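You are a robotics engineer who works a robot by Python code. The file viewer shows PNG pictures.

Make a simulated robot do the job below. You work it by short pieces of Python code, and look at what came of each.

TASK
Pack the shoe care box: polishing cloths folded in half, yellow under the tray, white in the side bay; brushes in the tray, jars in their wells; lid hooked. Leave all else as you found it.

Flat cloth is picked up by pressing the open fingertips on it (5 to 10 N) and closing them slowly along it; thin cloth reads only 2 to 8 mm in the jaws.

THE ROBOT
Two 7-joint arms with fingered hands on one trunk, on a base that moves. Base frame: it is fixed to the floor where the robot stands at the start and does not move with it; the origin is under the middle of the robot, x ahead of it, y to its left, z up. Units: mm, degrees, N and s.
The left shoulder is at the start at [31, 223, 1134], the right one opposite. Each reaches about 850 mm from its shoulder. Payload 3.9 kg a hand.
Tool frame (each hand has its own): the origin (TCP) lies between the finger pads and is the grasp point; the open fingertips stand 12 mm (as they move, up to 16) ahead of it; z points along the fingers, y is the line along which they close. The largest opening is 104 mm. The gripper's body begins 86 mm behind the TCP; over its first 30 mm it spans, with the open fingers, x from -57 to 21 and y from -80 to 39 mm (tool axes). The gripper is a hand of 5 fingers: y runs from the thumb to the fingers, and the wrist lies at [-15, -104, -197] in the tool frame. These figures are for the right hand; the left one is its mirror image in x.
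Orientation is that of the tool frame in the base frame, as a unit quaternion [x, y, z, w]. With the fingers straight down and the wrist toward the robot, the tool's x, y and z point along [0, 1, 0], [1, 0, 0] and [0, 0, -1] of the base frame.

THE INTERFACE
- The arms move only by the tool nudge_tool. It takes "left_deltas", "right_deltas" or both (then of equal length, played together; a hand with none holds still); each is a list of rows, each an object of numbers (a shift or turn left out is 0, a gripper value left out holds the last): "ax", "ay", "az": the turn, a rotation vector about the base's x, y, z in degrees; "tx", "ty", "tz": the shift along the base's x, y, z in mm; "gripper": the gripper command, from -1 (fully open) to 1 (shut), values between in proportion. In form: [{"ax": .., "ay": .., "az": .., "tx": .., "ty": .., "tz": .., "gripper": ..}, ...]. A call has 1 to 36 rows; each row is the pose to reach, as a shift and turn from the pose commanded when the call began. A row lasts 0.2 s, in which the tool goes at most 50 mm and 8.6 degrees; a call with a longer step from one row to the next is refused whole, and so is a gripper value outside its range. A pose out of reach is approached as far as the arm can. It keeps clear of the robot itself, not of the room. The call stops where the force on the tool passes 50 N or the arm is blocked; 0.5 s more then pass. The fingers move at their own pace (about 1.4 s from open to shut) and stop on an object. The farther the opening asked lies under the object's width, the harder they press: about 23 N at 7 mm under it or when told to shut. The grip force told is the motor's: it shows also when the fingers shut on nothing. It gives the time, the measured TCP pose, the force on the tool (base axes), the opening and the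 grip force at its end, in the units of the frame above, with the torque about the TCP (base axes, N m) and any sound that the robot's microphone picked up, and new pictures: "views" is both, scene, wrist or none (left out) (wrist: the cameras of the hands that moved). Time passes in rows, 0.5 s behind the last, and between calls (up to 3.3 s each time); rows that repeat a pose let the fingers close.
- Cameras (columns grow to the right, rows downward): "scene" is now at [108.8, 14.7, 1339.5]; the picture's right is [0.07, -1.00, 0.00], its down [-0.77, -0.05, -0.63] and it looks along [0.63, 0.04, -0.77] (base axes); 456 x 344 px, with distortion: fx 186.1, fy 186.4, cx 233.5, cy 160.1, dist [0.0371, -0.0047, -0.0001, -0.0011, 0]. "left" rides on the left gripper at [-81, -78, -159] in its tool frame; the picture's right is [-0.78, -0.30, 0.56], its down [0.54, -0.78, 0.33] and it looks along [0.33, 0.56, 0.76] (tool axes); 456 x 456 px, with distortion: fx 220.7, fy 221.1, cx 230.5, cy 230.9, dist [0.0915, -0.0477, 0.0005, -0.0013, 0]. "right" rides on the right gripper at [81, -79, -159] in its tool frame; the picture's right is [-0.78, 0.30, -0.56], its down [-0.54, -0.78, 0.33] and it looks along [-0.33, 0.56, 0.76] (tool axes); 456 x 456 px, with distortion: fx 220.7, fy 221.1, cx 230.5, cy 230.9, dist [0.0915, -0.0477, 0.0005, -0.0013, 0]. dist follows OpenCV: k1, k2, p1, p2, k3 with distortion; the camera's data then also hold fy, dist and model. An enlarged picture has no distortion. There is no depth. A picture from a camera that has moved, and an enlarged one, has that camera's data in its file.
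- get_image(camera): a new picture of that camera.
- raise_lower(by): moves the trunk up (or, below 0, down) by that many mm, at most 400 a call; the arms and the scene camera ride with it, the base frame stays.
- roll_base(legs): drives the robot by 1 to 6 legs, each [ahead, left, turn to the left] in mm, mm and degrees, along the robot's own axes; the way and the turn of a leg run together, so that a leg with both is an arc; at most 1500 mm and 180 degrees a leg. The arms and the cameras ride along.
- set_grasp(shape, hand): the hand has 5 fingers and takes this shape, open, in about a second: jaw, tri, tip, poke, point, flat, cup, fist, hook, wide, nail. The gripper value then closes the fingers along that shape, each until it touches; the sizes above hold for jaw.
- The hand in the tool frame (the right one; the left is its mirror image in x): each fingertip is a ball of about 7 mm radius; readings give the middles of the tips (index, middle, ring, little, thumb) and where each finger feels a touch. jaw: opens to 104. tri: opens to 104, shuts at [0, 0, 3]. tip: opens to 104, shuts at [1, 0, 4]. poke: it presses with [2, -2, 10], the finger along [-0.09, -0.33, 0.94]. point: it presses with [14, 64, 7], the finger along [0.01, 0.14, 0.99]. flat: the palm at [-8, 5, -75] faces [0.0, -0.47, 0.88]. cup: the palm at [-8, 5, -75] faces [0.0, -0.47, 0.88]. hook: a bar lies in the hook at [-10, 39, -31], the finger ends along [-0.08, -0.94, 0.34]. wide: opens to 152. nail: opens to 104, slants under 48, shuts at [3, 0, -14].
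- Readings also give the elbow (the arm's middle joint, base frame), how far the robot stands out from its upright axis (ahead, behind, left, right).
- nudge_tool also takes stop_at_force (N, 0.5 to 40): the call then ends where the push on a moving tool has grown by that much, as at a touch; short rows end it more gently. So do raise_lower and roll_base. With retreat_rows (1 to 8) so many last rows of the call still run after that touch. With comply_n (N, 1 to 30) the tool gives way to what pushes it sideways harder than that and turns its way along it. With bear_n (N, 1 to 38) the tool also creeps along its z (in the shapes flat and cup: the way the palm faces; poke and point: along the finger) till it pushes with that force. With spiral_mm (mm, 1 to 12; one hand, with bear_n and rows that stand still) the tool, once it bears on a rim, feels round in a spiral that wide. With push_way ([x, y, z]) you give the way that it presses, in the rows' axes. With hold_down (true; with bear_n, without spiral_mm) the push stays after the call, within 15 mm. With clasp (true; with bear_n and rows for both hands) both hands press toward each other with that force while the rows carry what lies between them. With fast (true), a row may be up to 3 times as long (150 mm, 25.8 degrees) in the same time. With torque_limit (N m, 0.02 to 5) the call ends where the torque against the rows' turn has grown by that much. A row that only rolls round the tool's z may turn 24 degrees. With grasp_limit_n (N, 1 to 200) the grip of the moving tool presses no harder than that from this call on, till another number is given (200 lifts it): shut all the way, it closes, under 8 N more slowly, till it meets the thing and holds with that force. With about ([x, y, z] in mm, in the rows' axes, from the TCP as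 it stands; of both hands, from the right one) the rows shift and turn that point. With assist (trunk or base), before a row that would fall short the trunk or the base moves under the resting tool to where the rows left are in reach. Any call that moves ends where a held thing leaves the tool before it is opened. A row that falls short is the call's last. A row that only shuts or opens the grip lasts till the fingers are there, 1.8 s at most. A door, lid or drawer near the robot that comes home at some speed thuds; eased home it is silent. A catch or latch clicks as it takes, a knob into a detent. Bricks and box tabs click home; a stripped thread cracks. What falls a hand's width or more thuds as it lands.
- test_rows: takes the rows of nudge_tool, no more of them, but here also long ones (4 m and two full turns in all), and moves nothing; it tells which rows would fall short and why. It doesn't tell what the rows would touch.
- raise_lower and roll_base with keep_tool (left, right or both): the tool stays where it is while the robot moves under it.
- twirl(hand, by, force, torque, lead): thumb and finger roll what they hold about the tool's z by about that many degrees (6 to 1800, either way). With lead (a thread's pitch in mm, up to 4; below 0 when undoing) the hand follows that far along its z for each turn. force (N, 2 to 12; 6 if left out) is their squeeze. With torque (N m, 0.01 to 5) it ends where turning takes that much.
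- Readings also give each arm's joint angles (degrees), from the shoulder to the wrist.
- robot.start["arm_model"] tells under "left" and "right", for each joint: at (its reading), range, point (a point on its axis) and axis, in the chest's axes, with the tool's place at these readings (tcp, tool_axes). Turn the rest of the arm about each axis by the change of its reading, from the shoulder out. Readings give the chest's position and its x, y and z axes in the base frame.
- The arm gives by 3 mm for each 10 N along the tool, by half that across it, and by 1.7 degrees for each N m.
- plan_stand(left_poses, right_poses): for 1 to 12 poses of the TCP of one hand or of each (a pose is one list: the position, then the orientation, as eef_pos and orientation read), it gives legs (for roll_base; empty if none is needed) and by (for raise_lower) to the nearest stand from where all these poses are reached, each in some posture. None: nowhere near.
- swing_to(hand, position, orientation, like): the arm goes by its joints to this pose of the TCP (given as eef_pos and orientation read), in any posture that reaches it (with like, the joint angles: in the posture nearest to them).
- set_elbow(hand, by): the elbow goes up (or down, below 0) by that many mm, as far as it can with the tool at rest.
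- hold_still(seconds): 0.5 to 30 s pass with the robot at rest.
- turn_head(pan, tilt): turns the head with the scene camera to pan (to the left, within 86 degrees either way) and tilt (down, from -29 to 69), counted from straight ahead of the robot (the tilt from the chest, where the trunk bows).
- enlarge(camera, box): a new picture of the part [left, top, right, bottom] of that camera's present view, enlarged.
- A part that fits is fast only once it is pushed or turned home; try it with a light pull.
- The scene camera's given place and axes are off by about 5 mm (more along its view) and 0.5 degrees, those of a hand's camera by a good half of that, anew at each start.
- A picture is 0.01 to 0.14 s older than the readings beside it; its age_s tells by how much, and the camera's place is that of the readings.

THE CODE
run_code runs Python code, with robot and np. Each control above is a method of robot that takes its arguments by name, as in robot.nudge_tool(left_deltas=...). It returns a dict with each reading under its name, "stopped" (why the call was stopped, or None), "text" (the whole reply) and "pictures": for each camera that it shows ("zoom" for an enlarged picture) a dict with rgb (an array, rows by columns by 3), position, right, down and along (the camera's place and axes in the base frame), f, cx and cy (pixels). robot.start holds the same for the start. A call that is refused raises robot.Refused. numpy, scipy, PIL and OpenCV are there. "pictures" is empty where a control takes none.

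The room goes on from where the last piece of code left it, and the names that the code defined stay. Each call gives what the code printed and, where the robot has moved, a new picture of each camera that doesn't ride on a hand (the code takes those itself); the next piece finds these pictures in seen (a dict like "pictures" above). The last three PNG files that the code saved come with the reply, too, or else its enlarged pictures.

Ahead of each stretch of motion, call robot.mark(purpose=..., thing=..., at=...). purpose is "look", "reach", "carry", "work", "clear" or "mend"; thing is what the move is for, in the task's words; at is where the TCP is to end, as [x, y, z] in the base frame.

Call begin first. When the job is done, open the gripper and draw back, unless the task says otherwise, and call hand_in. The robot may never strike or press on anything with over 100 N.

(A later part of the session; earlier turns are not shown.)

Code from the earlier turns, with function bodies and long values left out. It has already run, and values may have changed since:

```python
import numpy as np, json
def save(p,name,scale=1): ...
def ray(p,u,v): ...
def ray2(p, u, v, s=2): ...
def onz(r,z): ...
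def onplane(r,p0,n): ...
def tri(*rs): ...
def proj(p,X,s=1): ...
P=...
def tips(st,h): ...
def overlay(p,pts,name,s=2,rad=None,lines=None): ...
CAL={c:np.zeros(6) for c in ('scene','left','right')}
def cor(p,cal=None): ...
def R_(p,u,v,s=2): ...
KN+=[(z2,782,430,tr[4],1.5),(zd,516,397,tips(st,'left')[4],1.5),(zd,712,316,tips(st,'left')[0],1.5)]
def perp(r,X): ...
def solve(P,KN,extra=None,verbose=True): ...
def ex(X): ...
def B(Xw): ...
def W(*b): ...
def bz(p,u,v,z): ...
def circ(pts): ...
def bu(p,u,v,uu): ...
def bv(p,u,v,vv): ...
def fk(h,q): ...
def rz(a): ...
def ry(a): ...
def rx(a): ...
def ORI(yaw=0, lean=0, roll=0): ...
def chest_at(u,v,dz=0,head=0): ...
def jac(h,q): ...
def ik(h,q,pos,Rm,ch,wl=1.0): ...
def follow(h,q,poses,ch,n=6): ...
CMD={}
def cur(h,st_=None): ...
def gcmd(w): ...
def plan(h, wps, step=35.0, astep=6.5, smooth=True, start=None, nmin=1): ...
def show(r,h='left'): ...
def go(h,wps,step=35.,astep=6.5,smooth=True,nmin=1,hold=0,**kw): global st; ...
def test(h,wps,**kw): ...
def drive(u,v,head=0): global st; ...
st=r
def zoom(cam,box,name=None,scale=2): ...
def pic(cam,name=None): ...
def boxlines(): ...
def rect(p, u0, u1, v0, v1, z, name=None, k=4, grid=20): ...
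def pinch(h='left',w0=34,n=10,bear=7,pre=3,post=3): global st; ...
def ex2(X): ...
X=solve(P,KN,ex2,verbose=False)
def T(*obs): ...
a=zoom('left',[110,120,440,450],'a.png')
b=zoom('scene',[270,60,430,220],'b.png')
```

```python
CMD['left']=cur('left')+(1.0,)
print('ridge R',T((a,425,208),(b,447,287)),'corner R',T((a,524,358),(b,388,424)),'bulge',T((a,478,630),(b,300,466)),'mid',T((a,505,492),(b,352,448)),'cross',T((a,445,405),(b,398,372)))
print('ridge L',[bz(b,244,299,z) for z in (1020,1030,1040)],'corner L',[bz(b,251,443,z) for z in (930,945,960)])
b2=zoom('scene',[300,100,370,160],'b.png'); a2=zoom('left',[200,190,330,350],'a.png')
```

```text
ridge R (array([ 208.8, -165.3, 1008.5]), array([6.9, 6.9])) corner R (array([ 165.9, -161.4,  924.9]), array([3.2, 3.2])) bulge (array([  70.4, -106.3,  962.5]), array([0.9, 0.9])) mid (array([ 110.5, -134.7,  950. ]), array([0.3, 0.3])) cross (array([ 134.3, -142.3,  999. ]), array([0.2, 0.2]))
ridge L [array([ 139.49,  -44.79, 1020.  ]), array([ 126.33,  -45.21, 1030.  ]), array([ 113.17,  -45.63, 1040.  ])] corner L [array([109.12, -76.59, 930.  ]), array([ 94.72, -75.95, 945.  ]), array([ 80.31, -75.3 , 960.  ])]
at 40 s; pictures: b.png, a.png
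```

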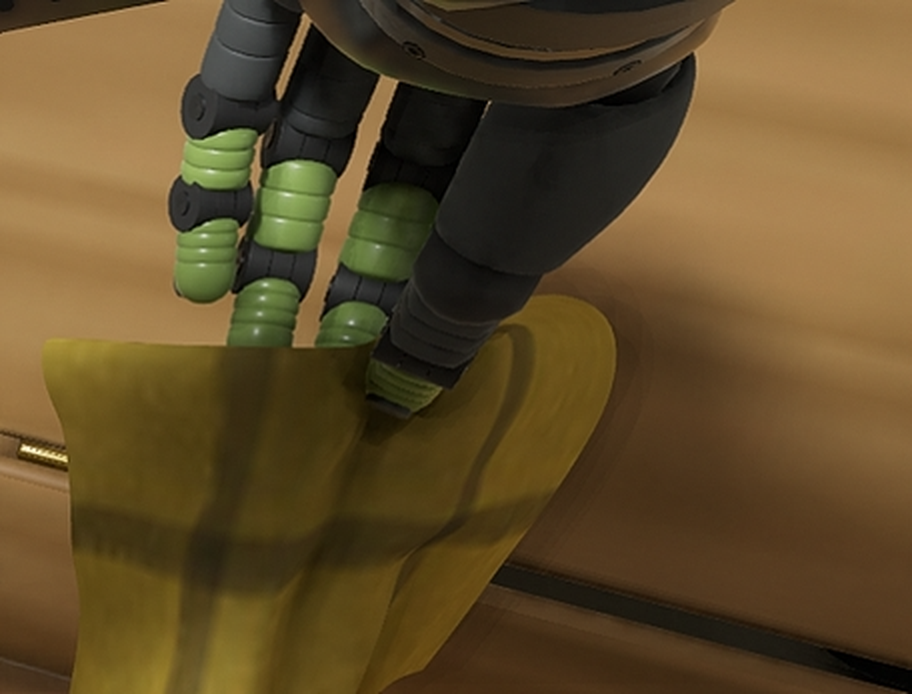

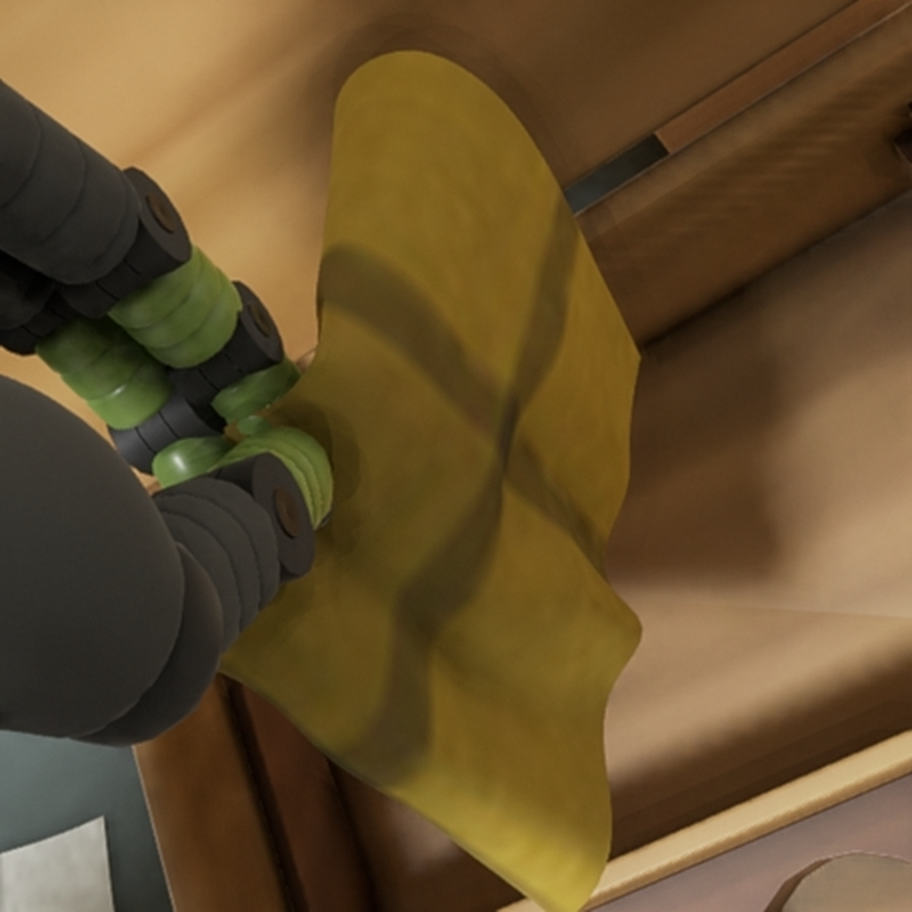

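```python
_go=go
def go(h,wps,**kw):
    r=_go(h,wps,**kw)
    if np.linalg.norm(r[h+'_contact_force'])<2.0: CMD[h]=cur(h,r)+(CMD[h][2],)
    return r
wp=[((70,-119,1035),ORI(-15),1.0),((22,-119,1005),ORI(-22),1.0),((25,-119,965),ORI(-22),1.0),((60,-119,945),ORI(-22),1.0),((112,-119,926),ORI(-20),1.0)]
t=test('left',wp,step=18)
r=go('left',wp,step=18)
a=zoom('left',[110,120,440,450],'a.png'); b=zoom('scene',[250,110,390,230],'b.png')
```

```text
15 rows: ['every row is in reach', 'left fingertips at the last pose, as now bent (base frame): [[558.0, 170.0, 923.0], [552.0, 185.0, 924.0], [555.0, 203.0, 926.0], [561.0, 218.0, 939.0], [547.0, 174.0, 928.0]]']
left B [ 113.8 -119.5  928.1] z [ 0.  0. -1.] y [ 0.94 -0.34  0.  ] F [-0.2  0.  -0.5] w 2.5 gf 22.8 elbow [ -57.  217. 1058.] q [ 79  21 -74 103  47 -84  57] stop: None
    left joints allow a turn about the tool's z of: [150.0, -150.0]
at 44 s; pictures: scene, a.png, b.png
```

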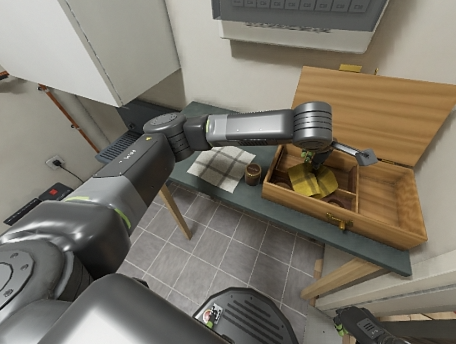

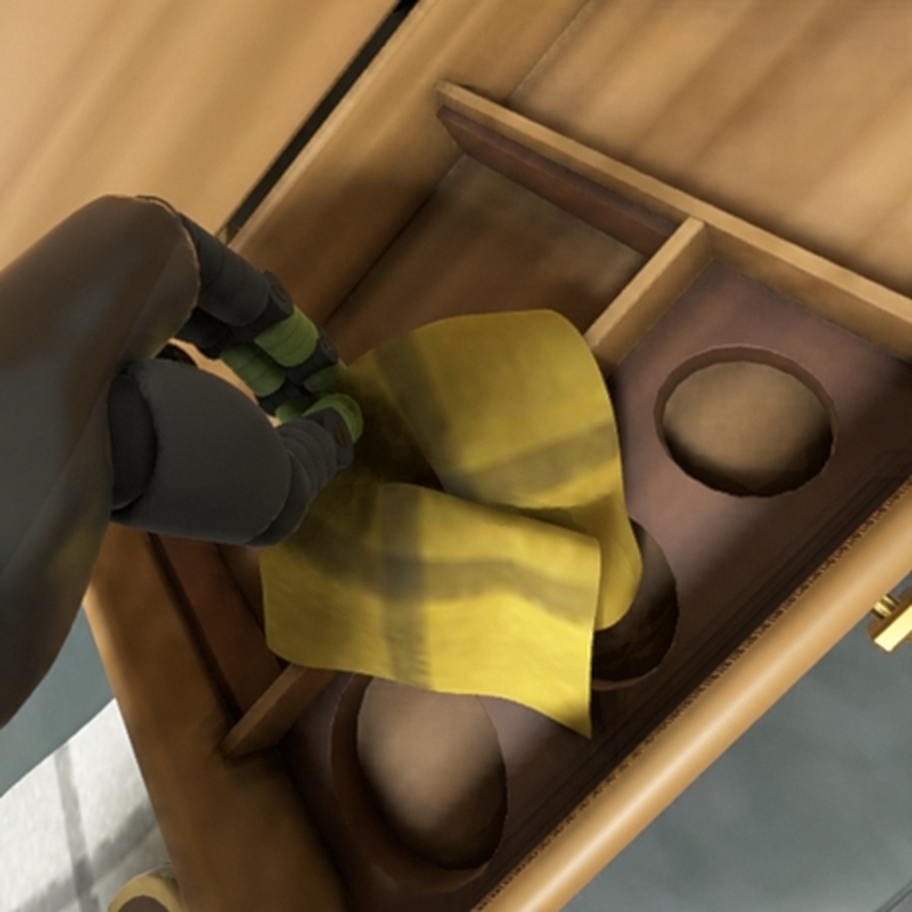

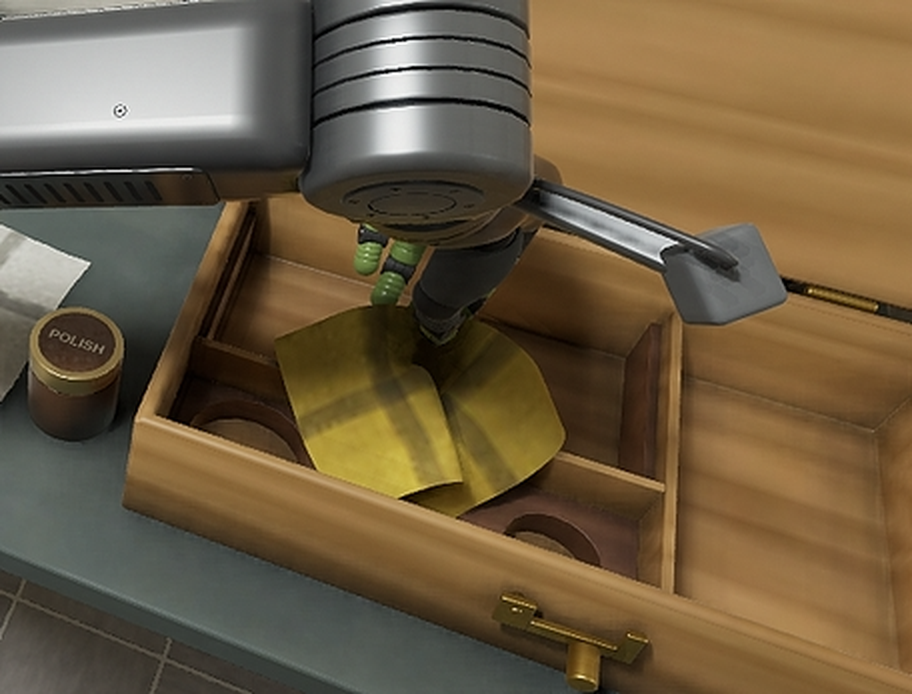

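```python
wp=[((150,-119,926),ORI(-12),1.0),((174,-119,922),ORI(-8),1.0)]
r=go('left',wp,step=10,stop_at_force=5)
a=zoom('left',[110,120,440,450],'a.png'); b=zoom('scene',[250,110,390,230],'b.png')
```

```text
left B [ 168.7 -118.   921.2] z [-0.  0. -1.] y [ 0.99 -0.15 -0.  ] F [ 0.8 -0.2 -0.6] w 0.2 gf 22.8 elbow [ -47.  184. 1058.] q [ 80  15 -73  89  43 -84  60] stop: stopped in row 7 (left hand): the force on the tool changed by as much as was asked; the commanded pose now lies on the row's line, as far along as the tool got
    left joints allow a turn about the tool's z of: [120.0, -100.0]
    stopped in row 7 (left hand): the force on the tool changed by as much as was asked; the commanded pose now lies on the row's line, as far along as the tool got
at 47 s; pictures: scene, a.png, b.png
```

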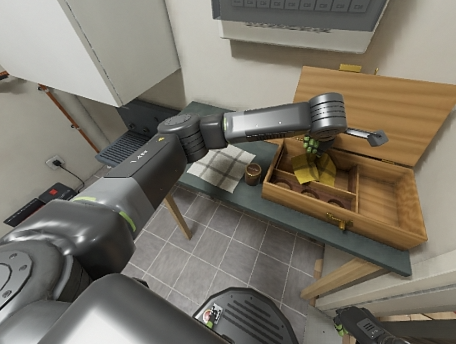

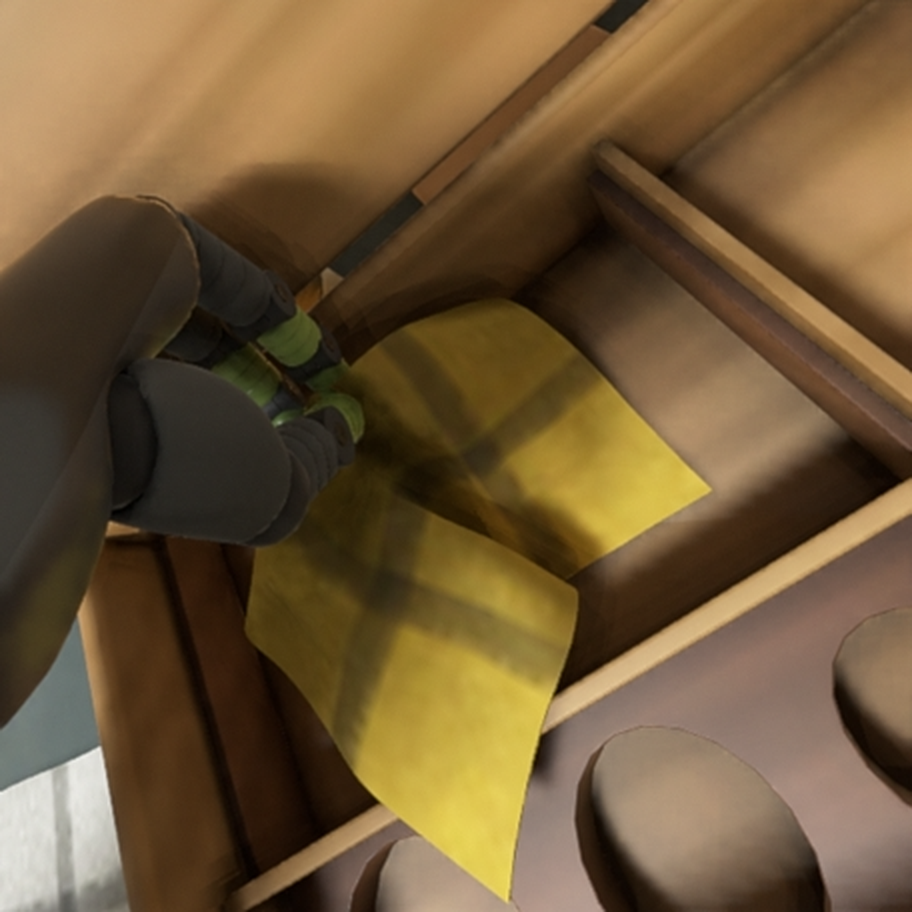

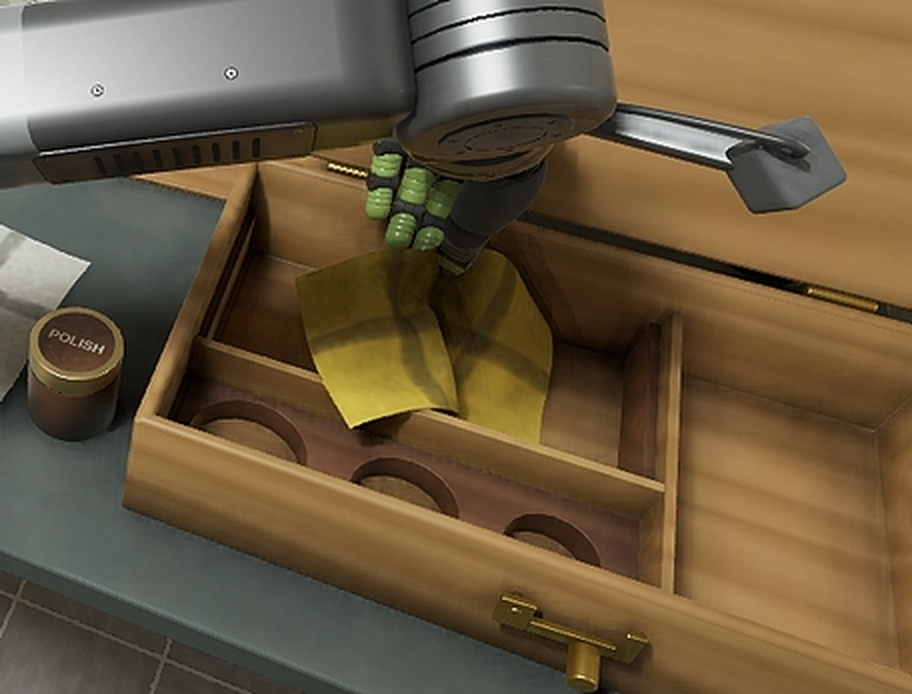

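```python
print(st['left_fingertips'])
print('corner L',T((a,510,899),(b,351,427)),'pleat',T((a,578,592),(b,458,410)),'corner R',T((a,710,489),(b,539,443)),'ridge L',T((a,245,630),(b,297,277)),'ridge R',T((a,505,298),(b,548,325)))
print('corner R floor',bz(a,710,489,858))
overlay(cor(a),[],'a.png',lines=boxlines())
b2=zoom('scene',[285,125,345,190],'b.png')
```

```text
[[-4.6, 11.8, 4.4], [11.3, -0.6, 2.8], [27.7, 0.0, 1.3], [42.8, 2.4, -12.3], [-2.9, 0.2, -0.8]]
corner L (array([ 52.7, -94.9, 904.2]), array([0.8, 0.8])) pleat (array([  98.4, -144.6,  886.3]), array([1.7, 1.7])) corner R (array([ 103. , -188.2,  875.3]), array([3.1, 3.1])) ridge L (array([139.6, -48. , 904.2]), array([0.7, 0.7])) ridge R (array([ 189.5, -182.9,  873.2]), array([0.3, 0.3]))
corner R floor [ 103.91 -191.36  858.  ]
at 47 s; pictures: a.png, b.png
```

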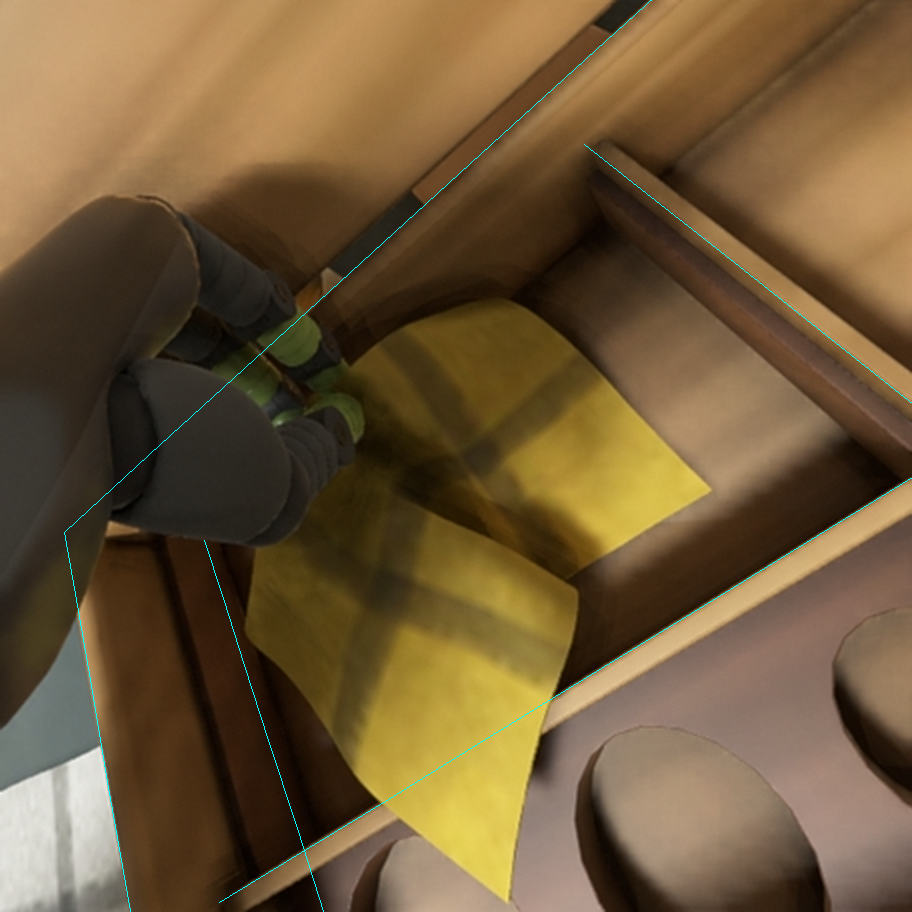

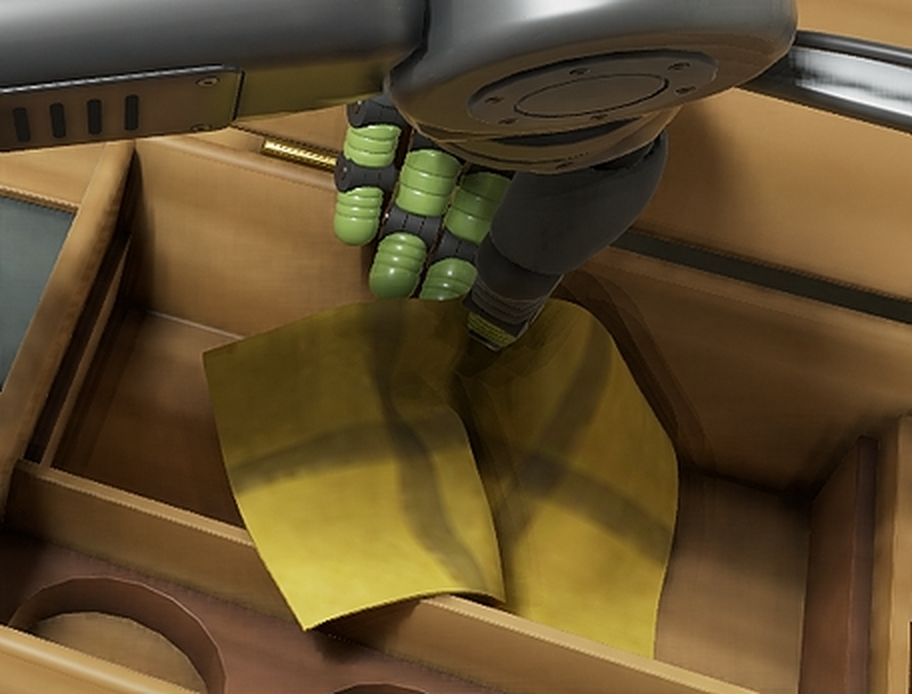

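```python
wp=[((162,-121,912),ORI(-8,3),1.0),((160,-122,880),ORI(-8,4),1.0)]
r=go('left',wp,step=6,stop_at_force=4)
a=zoom('left',[110,120,440,450],'a.png'); b=zoom('scene',[250,110,390,230],'b.png')
```

```text
left B [ 161.6 -122.6  905.3] z [ 0.06 -0.01 -1.  ] y [ 0.99 -0.14  0.06] F [-1.6  0.2  0.9] w 0.0 gf 15.2 elbow [ -53.  192. 1045.] q [ 77  16 -75  93  37 -83  65] stop: stopped in row 6 (left hand): the force on the tool changed by as much as was asked; the commanded pose now lies on the row's line, as far along as the tool got
    left_touch: [-, [11.8, 34.9, -23.6], -, -, -]
    left joints allow a turn about the tool's z of: [130.0, -110.0]
    stopped in row 6 (left hand): the force on the tool changed by as much as was asked; the commanded pose now lies on the row's line, as far along as the tool got
at 49 s; pictures: scene, a.png, b.png
```

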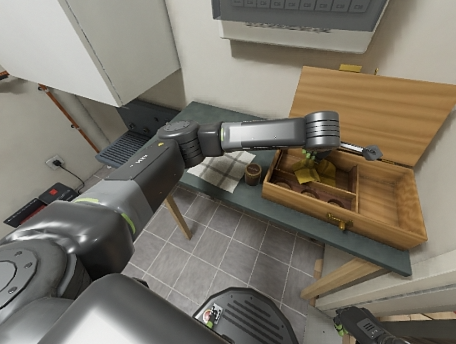

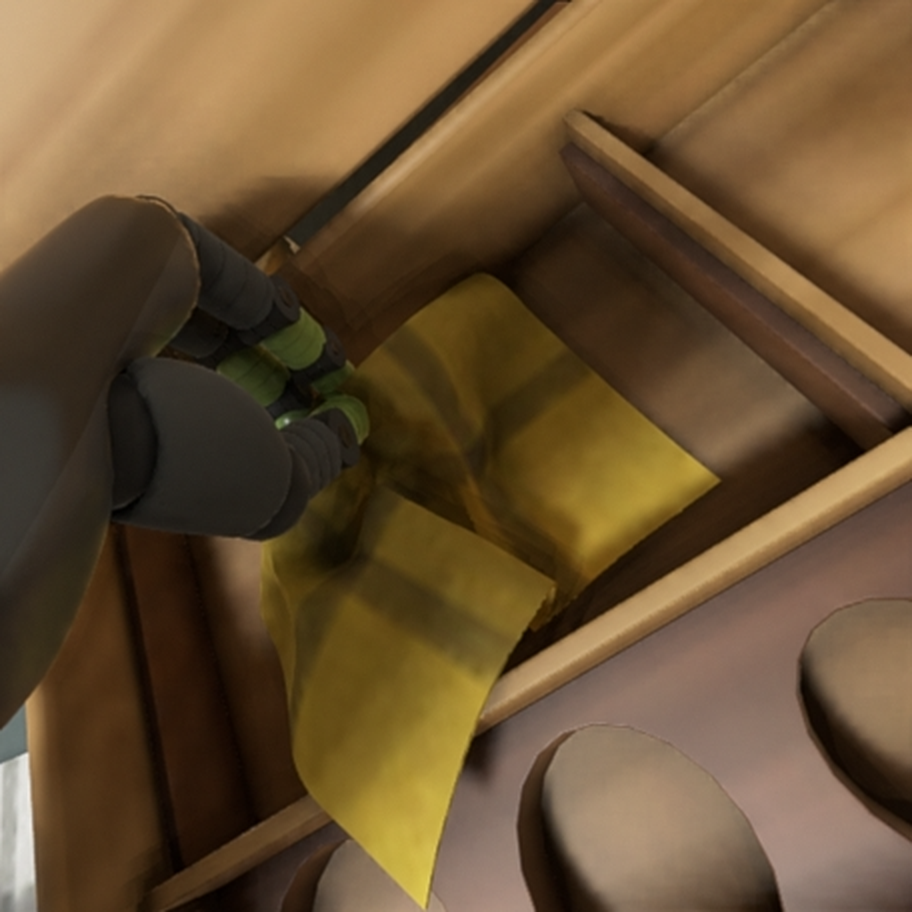

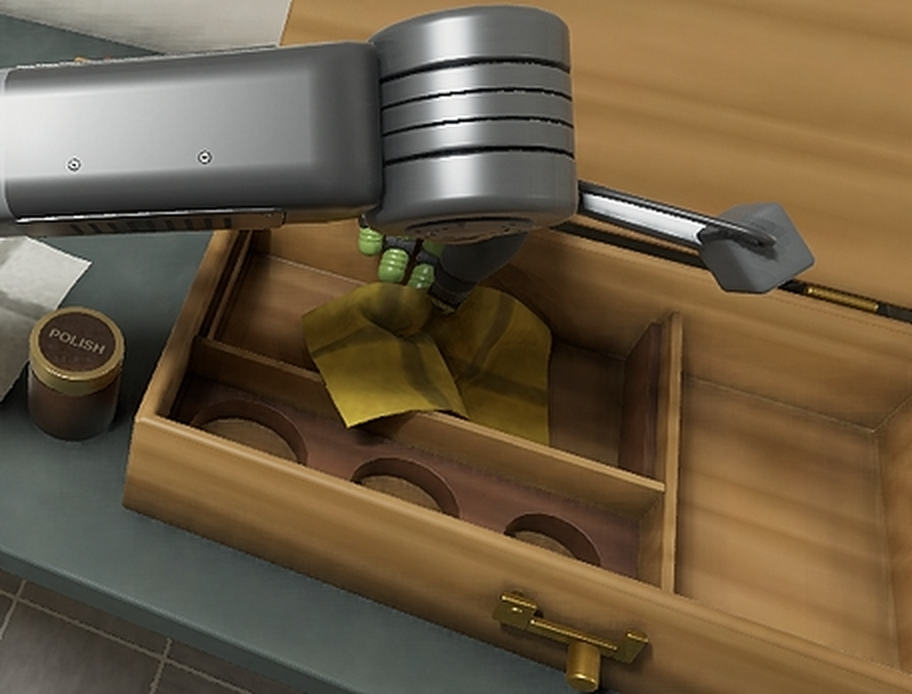

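```python
robot.mark(purpose='clear',thing='yellow polishing cloth',at=list(W(120,-60,985)))
r=go('left',[((156,-122,909),ORI(-8,6),gcmd(8)),((151,-122,915),ORI(-8,8),gcmd(22))],step=3)
r=go('left',[((148,-120,950),ORI(-8,6),gcmd(22)),((125,-70,985),ORI(-15,0),gcmd(22))],step=20)
a=zoom('left',[150,120,440,410],'a.png'); b=zoom('scene',[250,110,390,230],'b.png')
rect(a,40,220,-250,10,862,'c.png',k=3.5);
```

```text
left B [ 149.9 -121.8  913.4] z [ 0.14 -0.02 -0.99] y [ 0.98 -0.14  0.14] F [-0.2 -0.1 -0.6] w 19.6 gf 0.1 elbow [ -57.  201. 1040.] q [ 76  18 -76  99  33 -84  68] stop: None
    left joints allow a turn about the tool's z of: [160.0, -130.0]
left B [123.2 -69.9 986.5] z [ 0.   -0.01 -1.  ] y [ 0.97 -0.26  0.01] F [ 0.7 -0.4 -0.5] w 19.8 gf 0.0 elbow [ -64.  246. 1080.] q [ 82  26 -67 104  52 -90  56] stop: None
    left joints allow a turn about the tool's z of: [140.0, -150.0]
at 52 s; pictures: scene, a.png, b.png, c.png
```

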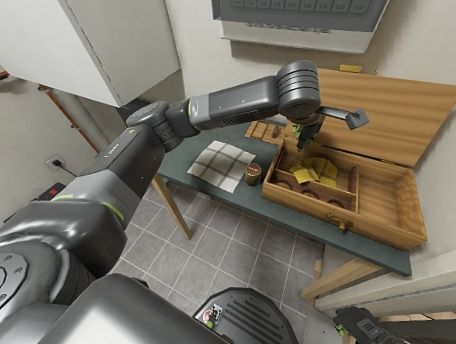

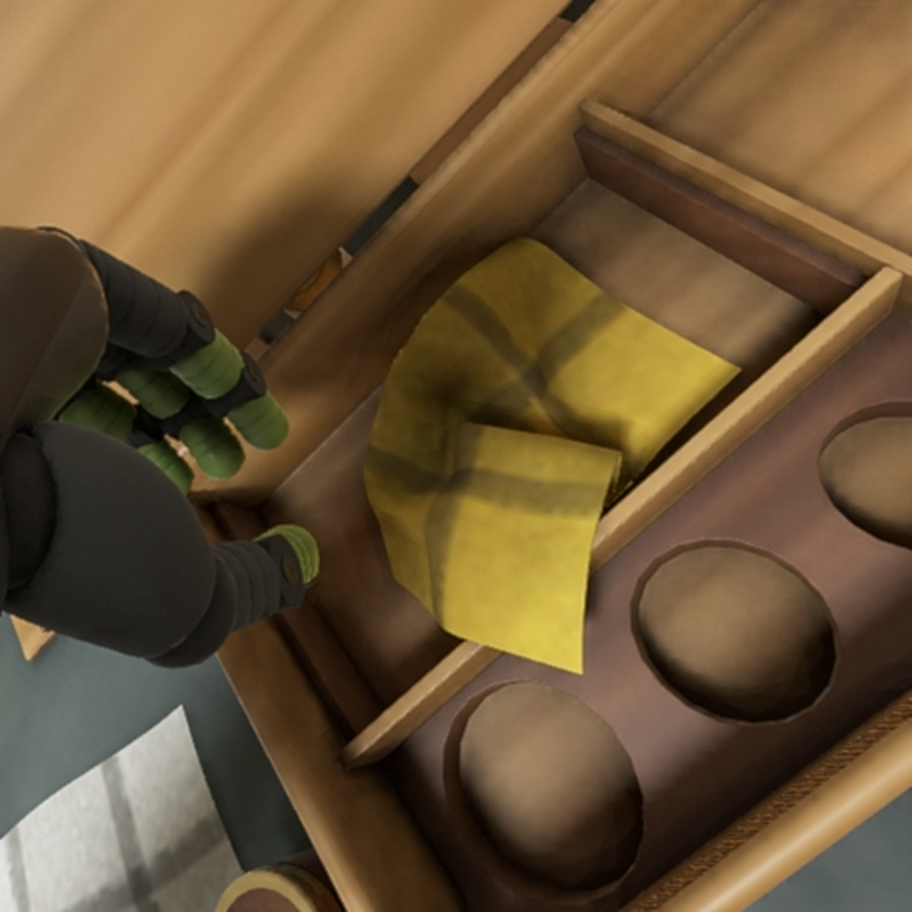

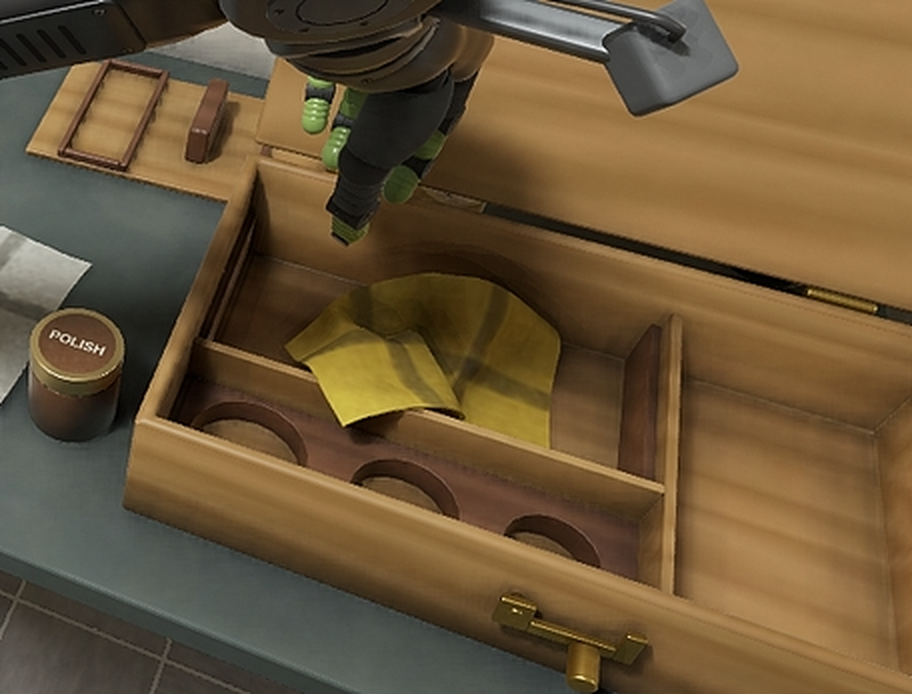

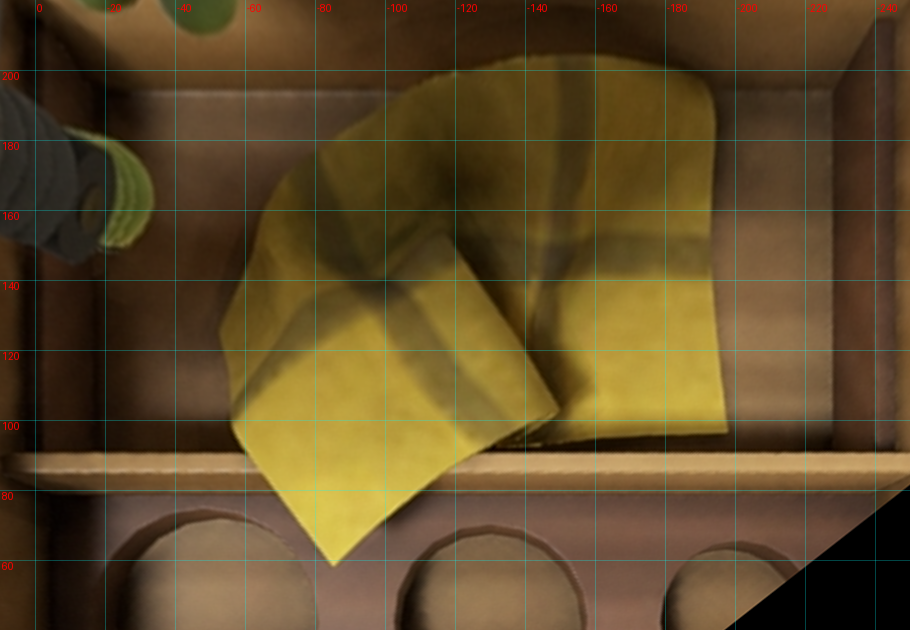

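```python
print('stripe R ridge',T((a,455,287),(b,497,284)),'stripe L ridge',T((a,366,462),(b,366,286)),'ridge L end',T((a,395,580),(b,285,347)),'pleat apex',T((a,462,422),(b,411,328)),'pleat end',T((a,621,452),(b,464,417)),'corner',T((a,583,672),(b,343,425)),'ridge R end',T((a,535,240),(b,559,333)),'cross R',T((a,535,378),(b,463,368)),'cross L',T((a,450,488),(b,385,343)),'Ledge mid',T((a,445,628),(b,308,368)))
a2=zoom('left',[250,185,400,345],'a.png'); b2=zoom('scene',[288,148,342,194],'b.png')
```

```text
stripe R ridge (array([ 175.9, -149.8,  905.9]), array([3.2, 3.2])) stripe L ridge (array([149.6, -82.9, 904.2]), array([0.2, 0.2])) ridge L end (array([123.6, -53. , 865.5]), array([0.4, 0.4])) pleat apex (array([ 143.4, -114.9,  887.5]), array([3.1, 3.1])) pleat end (array([  96.2, -147.3,  887. ]), array([0.8, 0.8])) corner (array([ 54.1, -91.5, 902.9]), array([1., 1.])) ridge R end (array([ 179.5, -188.2,  880.7]), array([1.4, 1.4])) cross R (array([ 142.2, -146.7,  871.1]), array([2.4, 2.4])) cross L (array([123.8, -99.5, 893.8]), array([1.2, 1.2])) Ledge mid (array([ 89.3, -66.4, 895.8]), array([0.9, 0.9]))
at 52 s; pictures: a.png, b.png
```

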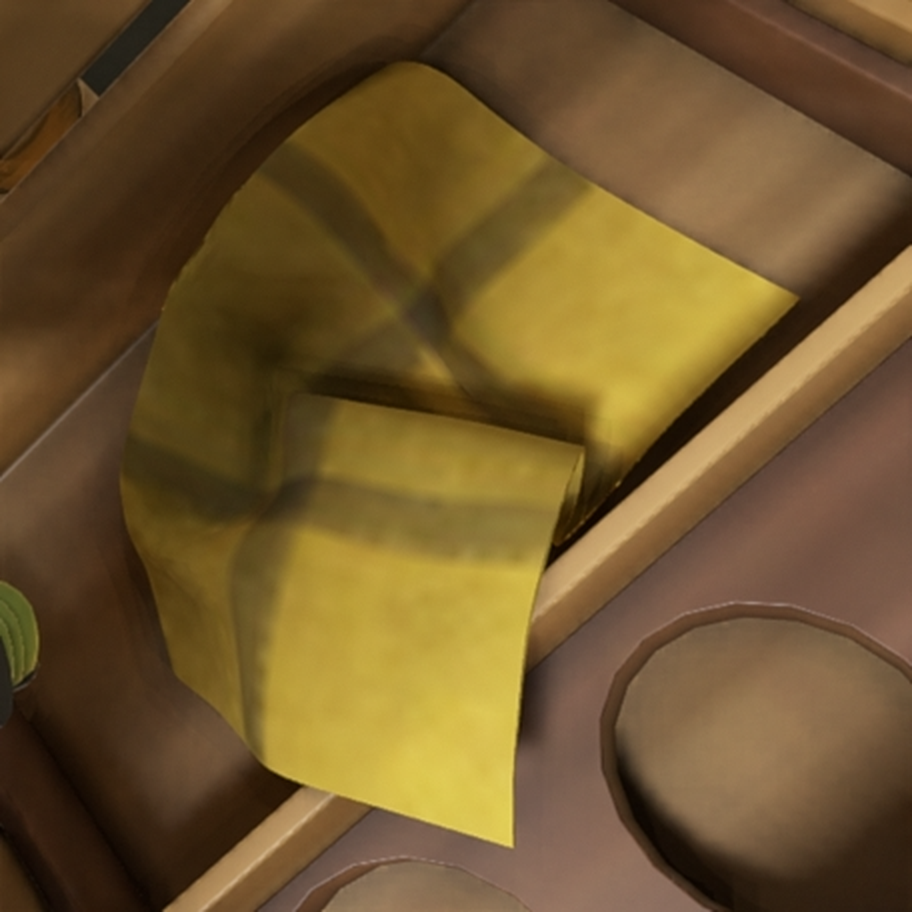

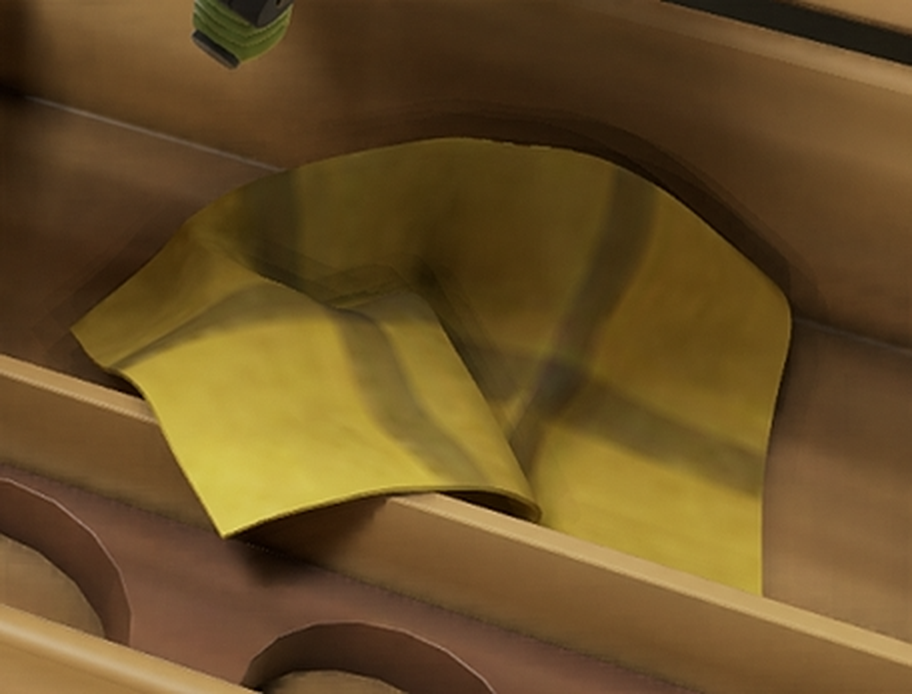

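```python
robot.mark(purpose='mend',thing='smooth the yellow polishing cloth in its bay',at=list(W(135,-102,870)))
wp=[((121,-110,960),ORI(-65),gcmd(60)),((121,-118,920),ORI(-76),gcmd(68))]
t=test('left',wp+[((121,-118,868),),((135,-102,868),ORI(-96))])
r=go('left',wp,step=20)
r=go('left',[((121,-118,864),)],step=5,stop_at_force=3)
print([B(t_).round() for t_ in tips(r,'left')])
a=zoom('left',[130,150,420,440],'a.png'); b=zoom('scene',[250,110,390,230],'b.png')
```

```text
14 rows: ['every row is in reach', 'left fingertips at the last pose, as now bent (base frame): [[565.0, 178.0, 863.0], [582.0, 178.0, 863.0], [598.0, 177.0, 867.0], [614.0, 175.0, 879.0], [572.0, 215.0, 864.0]]']
left B [ 124.2 -117.3  919.8] z [ 0.  0. -1.] y [ 0.24 -0.97  0.  ] F [ 0.  -1.  -0.5] w 68.3 gf 0.0 elbow [ -62.  229. 1043.] q [ 76  22 -65  85  82 -70 -19] stop: None
    left joints allow a turn about the tool's z of: [80.0, -190.0]
left B [ 120.3 -117.7  872.5] z [ 0.01 -0.   -1.  ] y [ 0.24 -0.97  0.  ] F [ 0.2 -0.7  1.4] w 68.7 gf 0.1 elbow [ -71.  228. 1019.] q [ 71  22 -66  85  79 -66 -21] stop: stopped in row 12 (left hand): the force on the tool changed by as much as was asked; the commanded pose now lies on the row's line, as far along as the tool got
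    left joints allow a turn about the tool's z of: [90.0, -200.0]
    stopped in row 12 (left hand): the force on the tool changed by as much as was asked; the commanded pose now lies on the row's line, as far along as the tool got
[array([ 125., -159.,  868.]), array([ 141., -155.,  868.]), array([ 158., -151.,  873.]), array([ 172., -150.,  886.]), array([110., -77., 870.])]
at 57 s; pictures: scene, a.png, b.png
```

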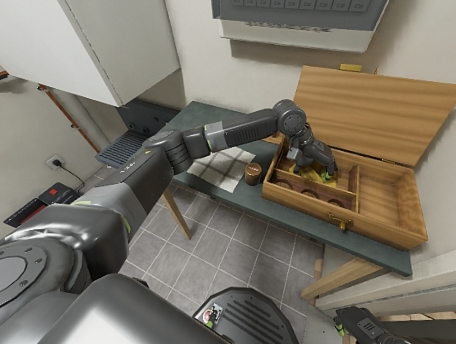

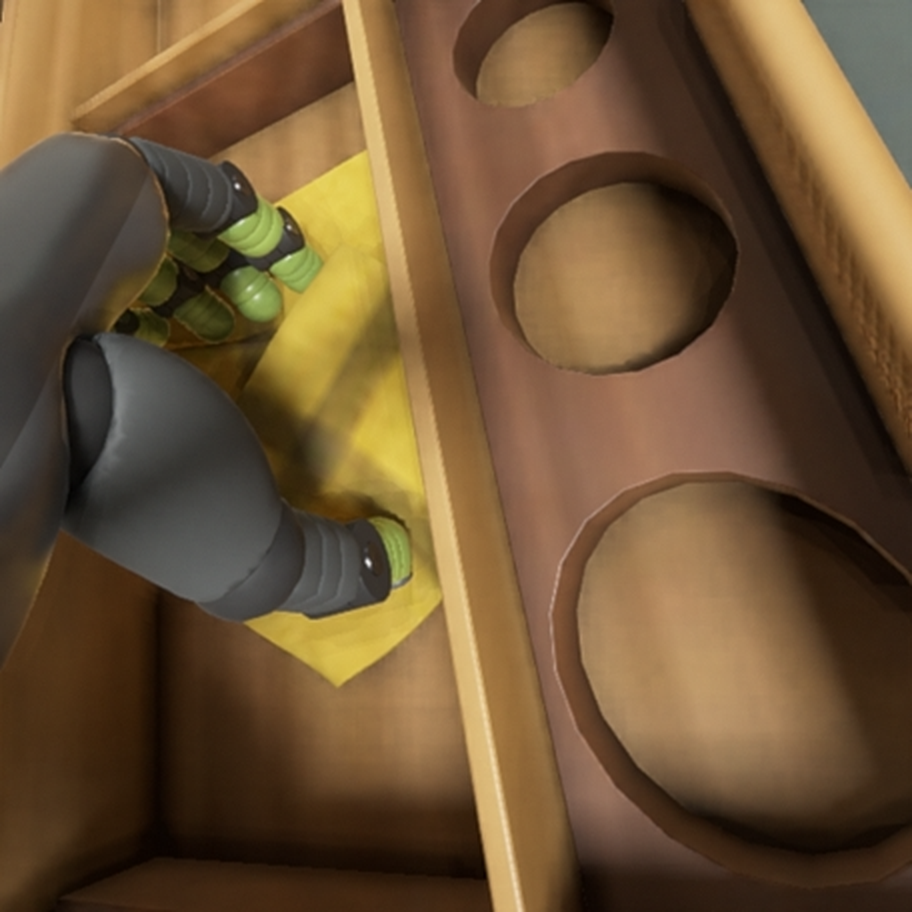

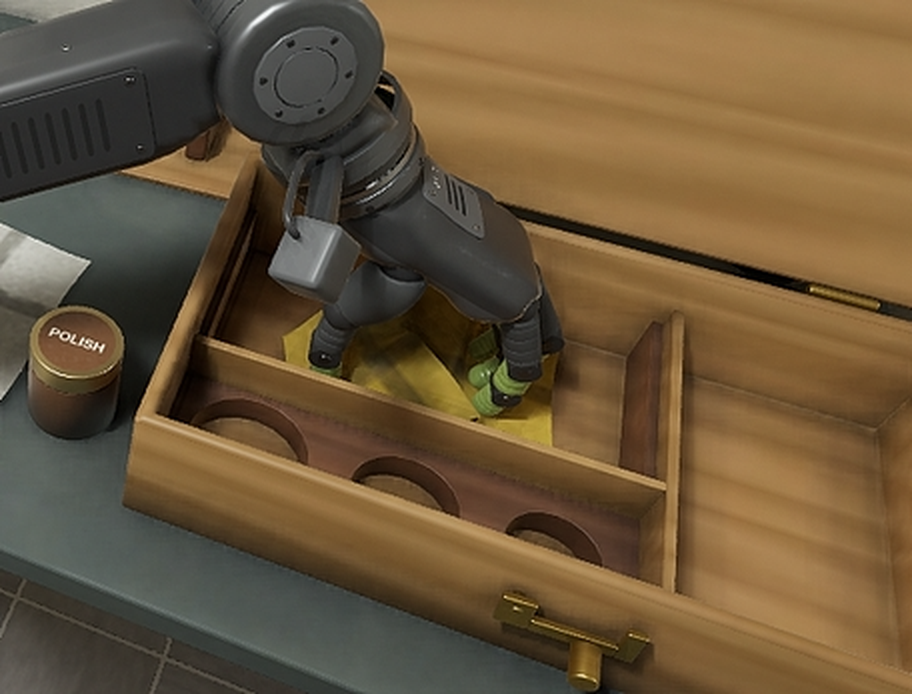

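```python
z_=B(CMD['left'][0])[2]
r=go('left',[((120.5,-117.7,z_),),((134,-101,z_),ORI(-96),gcmd(102))],step=2.2,astep=2.2,bear_n=5,hold=2)
print([B(t_).round() for t_ in tips(r,'left')])
a=zoom('left',[130,150,420,440],'a.png'); b=zoom('scene',[250,110,390,230],'b.png')
```

```text
left B [ 133.3 -103.6  870.1] z [ 0.   -0.01 -1.  ] y [-0.1  -0.99  0.01] F [ 0.4 -1.4  5.4] w 98.3 gf 0.0 elbow [ -63.  203. 1023.] q [ 72  18 -64  70  92 -76 -51] stop: None
    left_mean force: [0.57, -1.02, 4.15]
    right_mean force: [0.09, -0.23, 0.05]
    left joints allow a turn about the tool's z of: [60.0, -210.0]
[array([ 121., -161.,  867.]), array([ 138., -165.,  867.]), array([ 155., -164.,  869.]), array([ 171., -164.,  889.]), array([139., -45., 868.])]
at 60 s; pictures: scene, a.png, b.png
```

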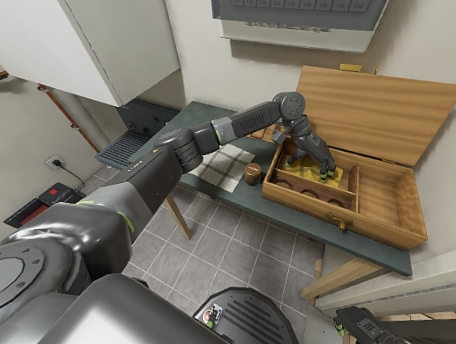

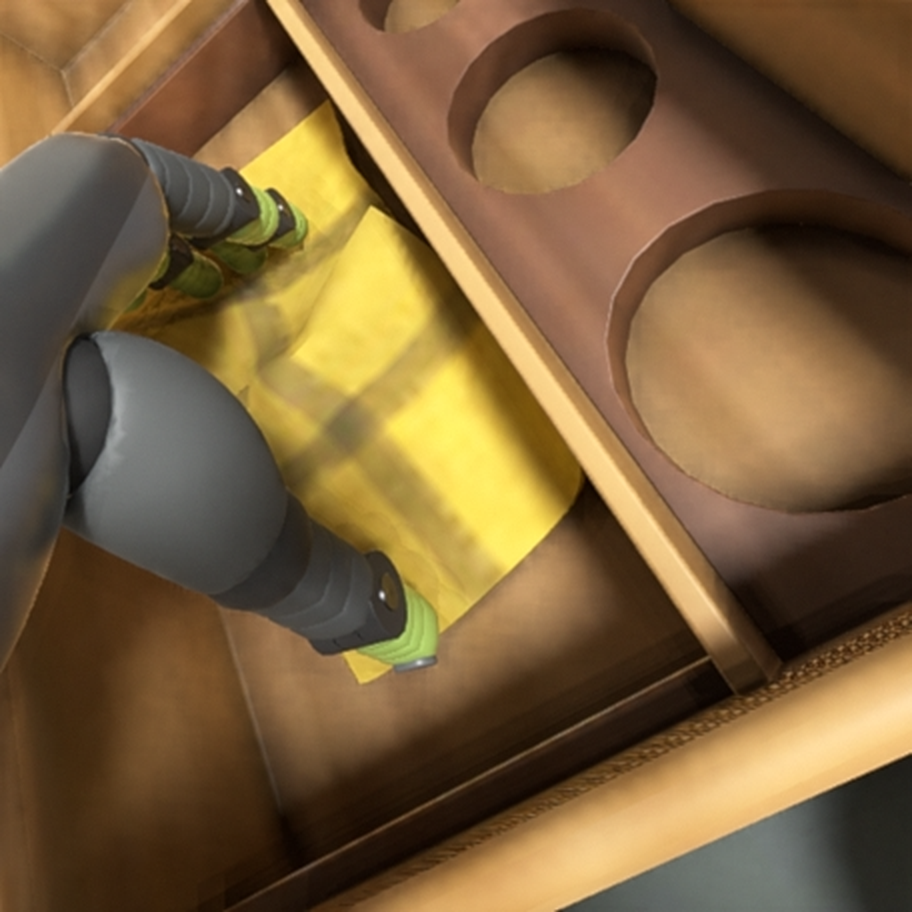

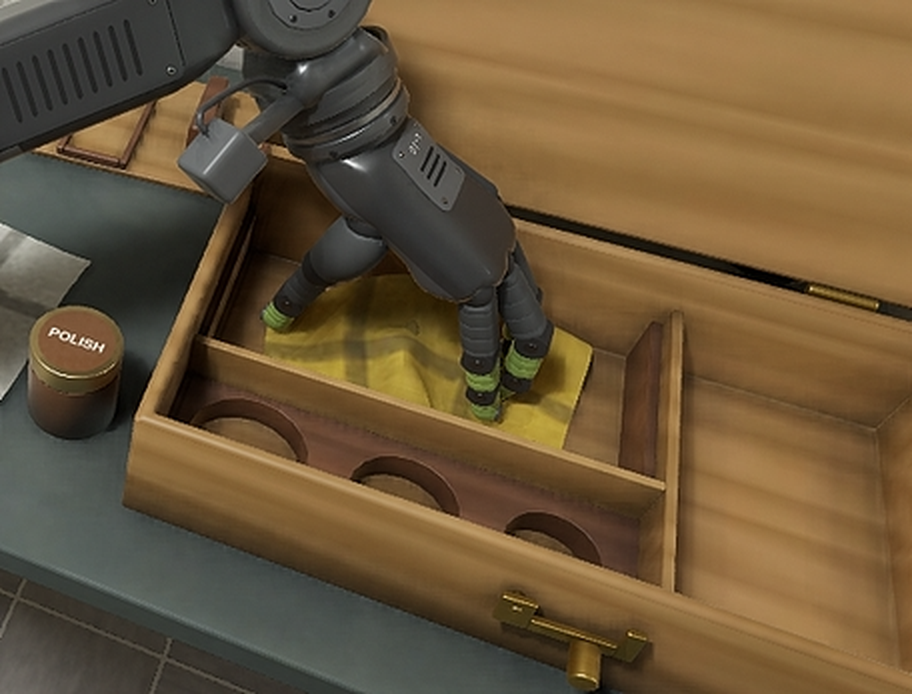

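```python
robot.mark(purpose='clear',thing='yellow polishing cloth',at=list(W(135,-70,975)))
r=go('left',[((133,-103,930),),((140,-70,985),ORI(-90),gcmd(80))],step=20)
a=zoom('left',[170,130,440,400],'a.png'); b=zoom('scene',[280,140,360,200],'b.png')
rect(a,60,220,-250,10,860,'c.png',k=3.5);
```

```text
left B [141.4 -66.7 982.3] z [-0.01  0.01 -1.  ] y [ 0.   -1.   -0.01] F [-0.  -0.3 -0.6] w 82.9 gf 0.0 elbow [ -54.  227. 1077.] q [ 82  22 -58  74  95 -84 -40] stop: None
    left joints allow a turn about the tool's z of: [60.0, -210.0]
at 62 s; pictures: scene, a.png, b.png, c.png
```

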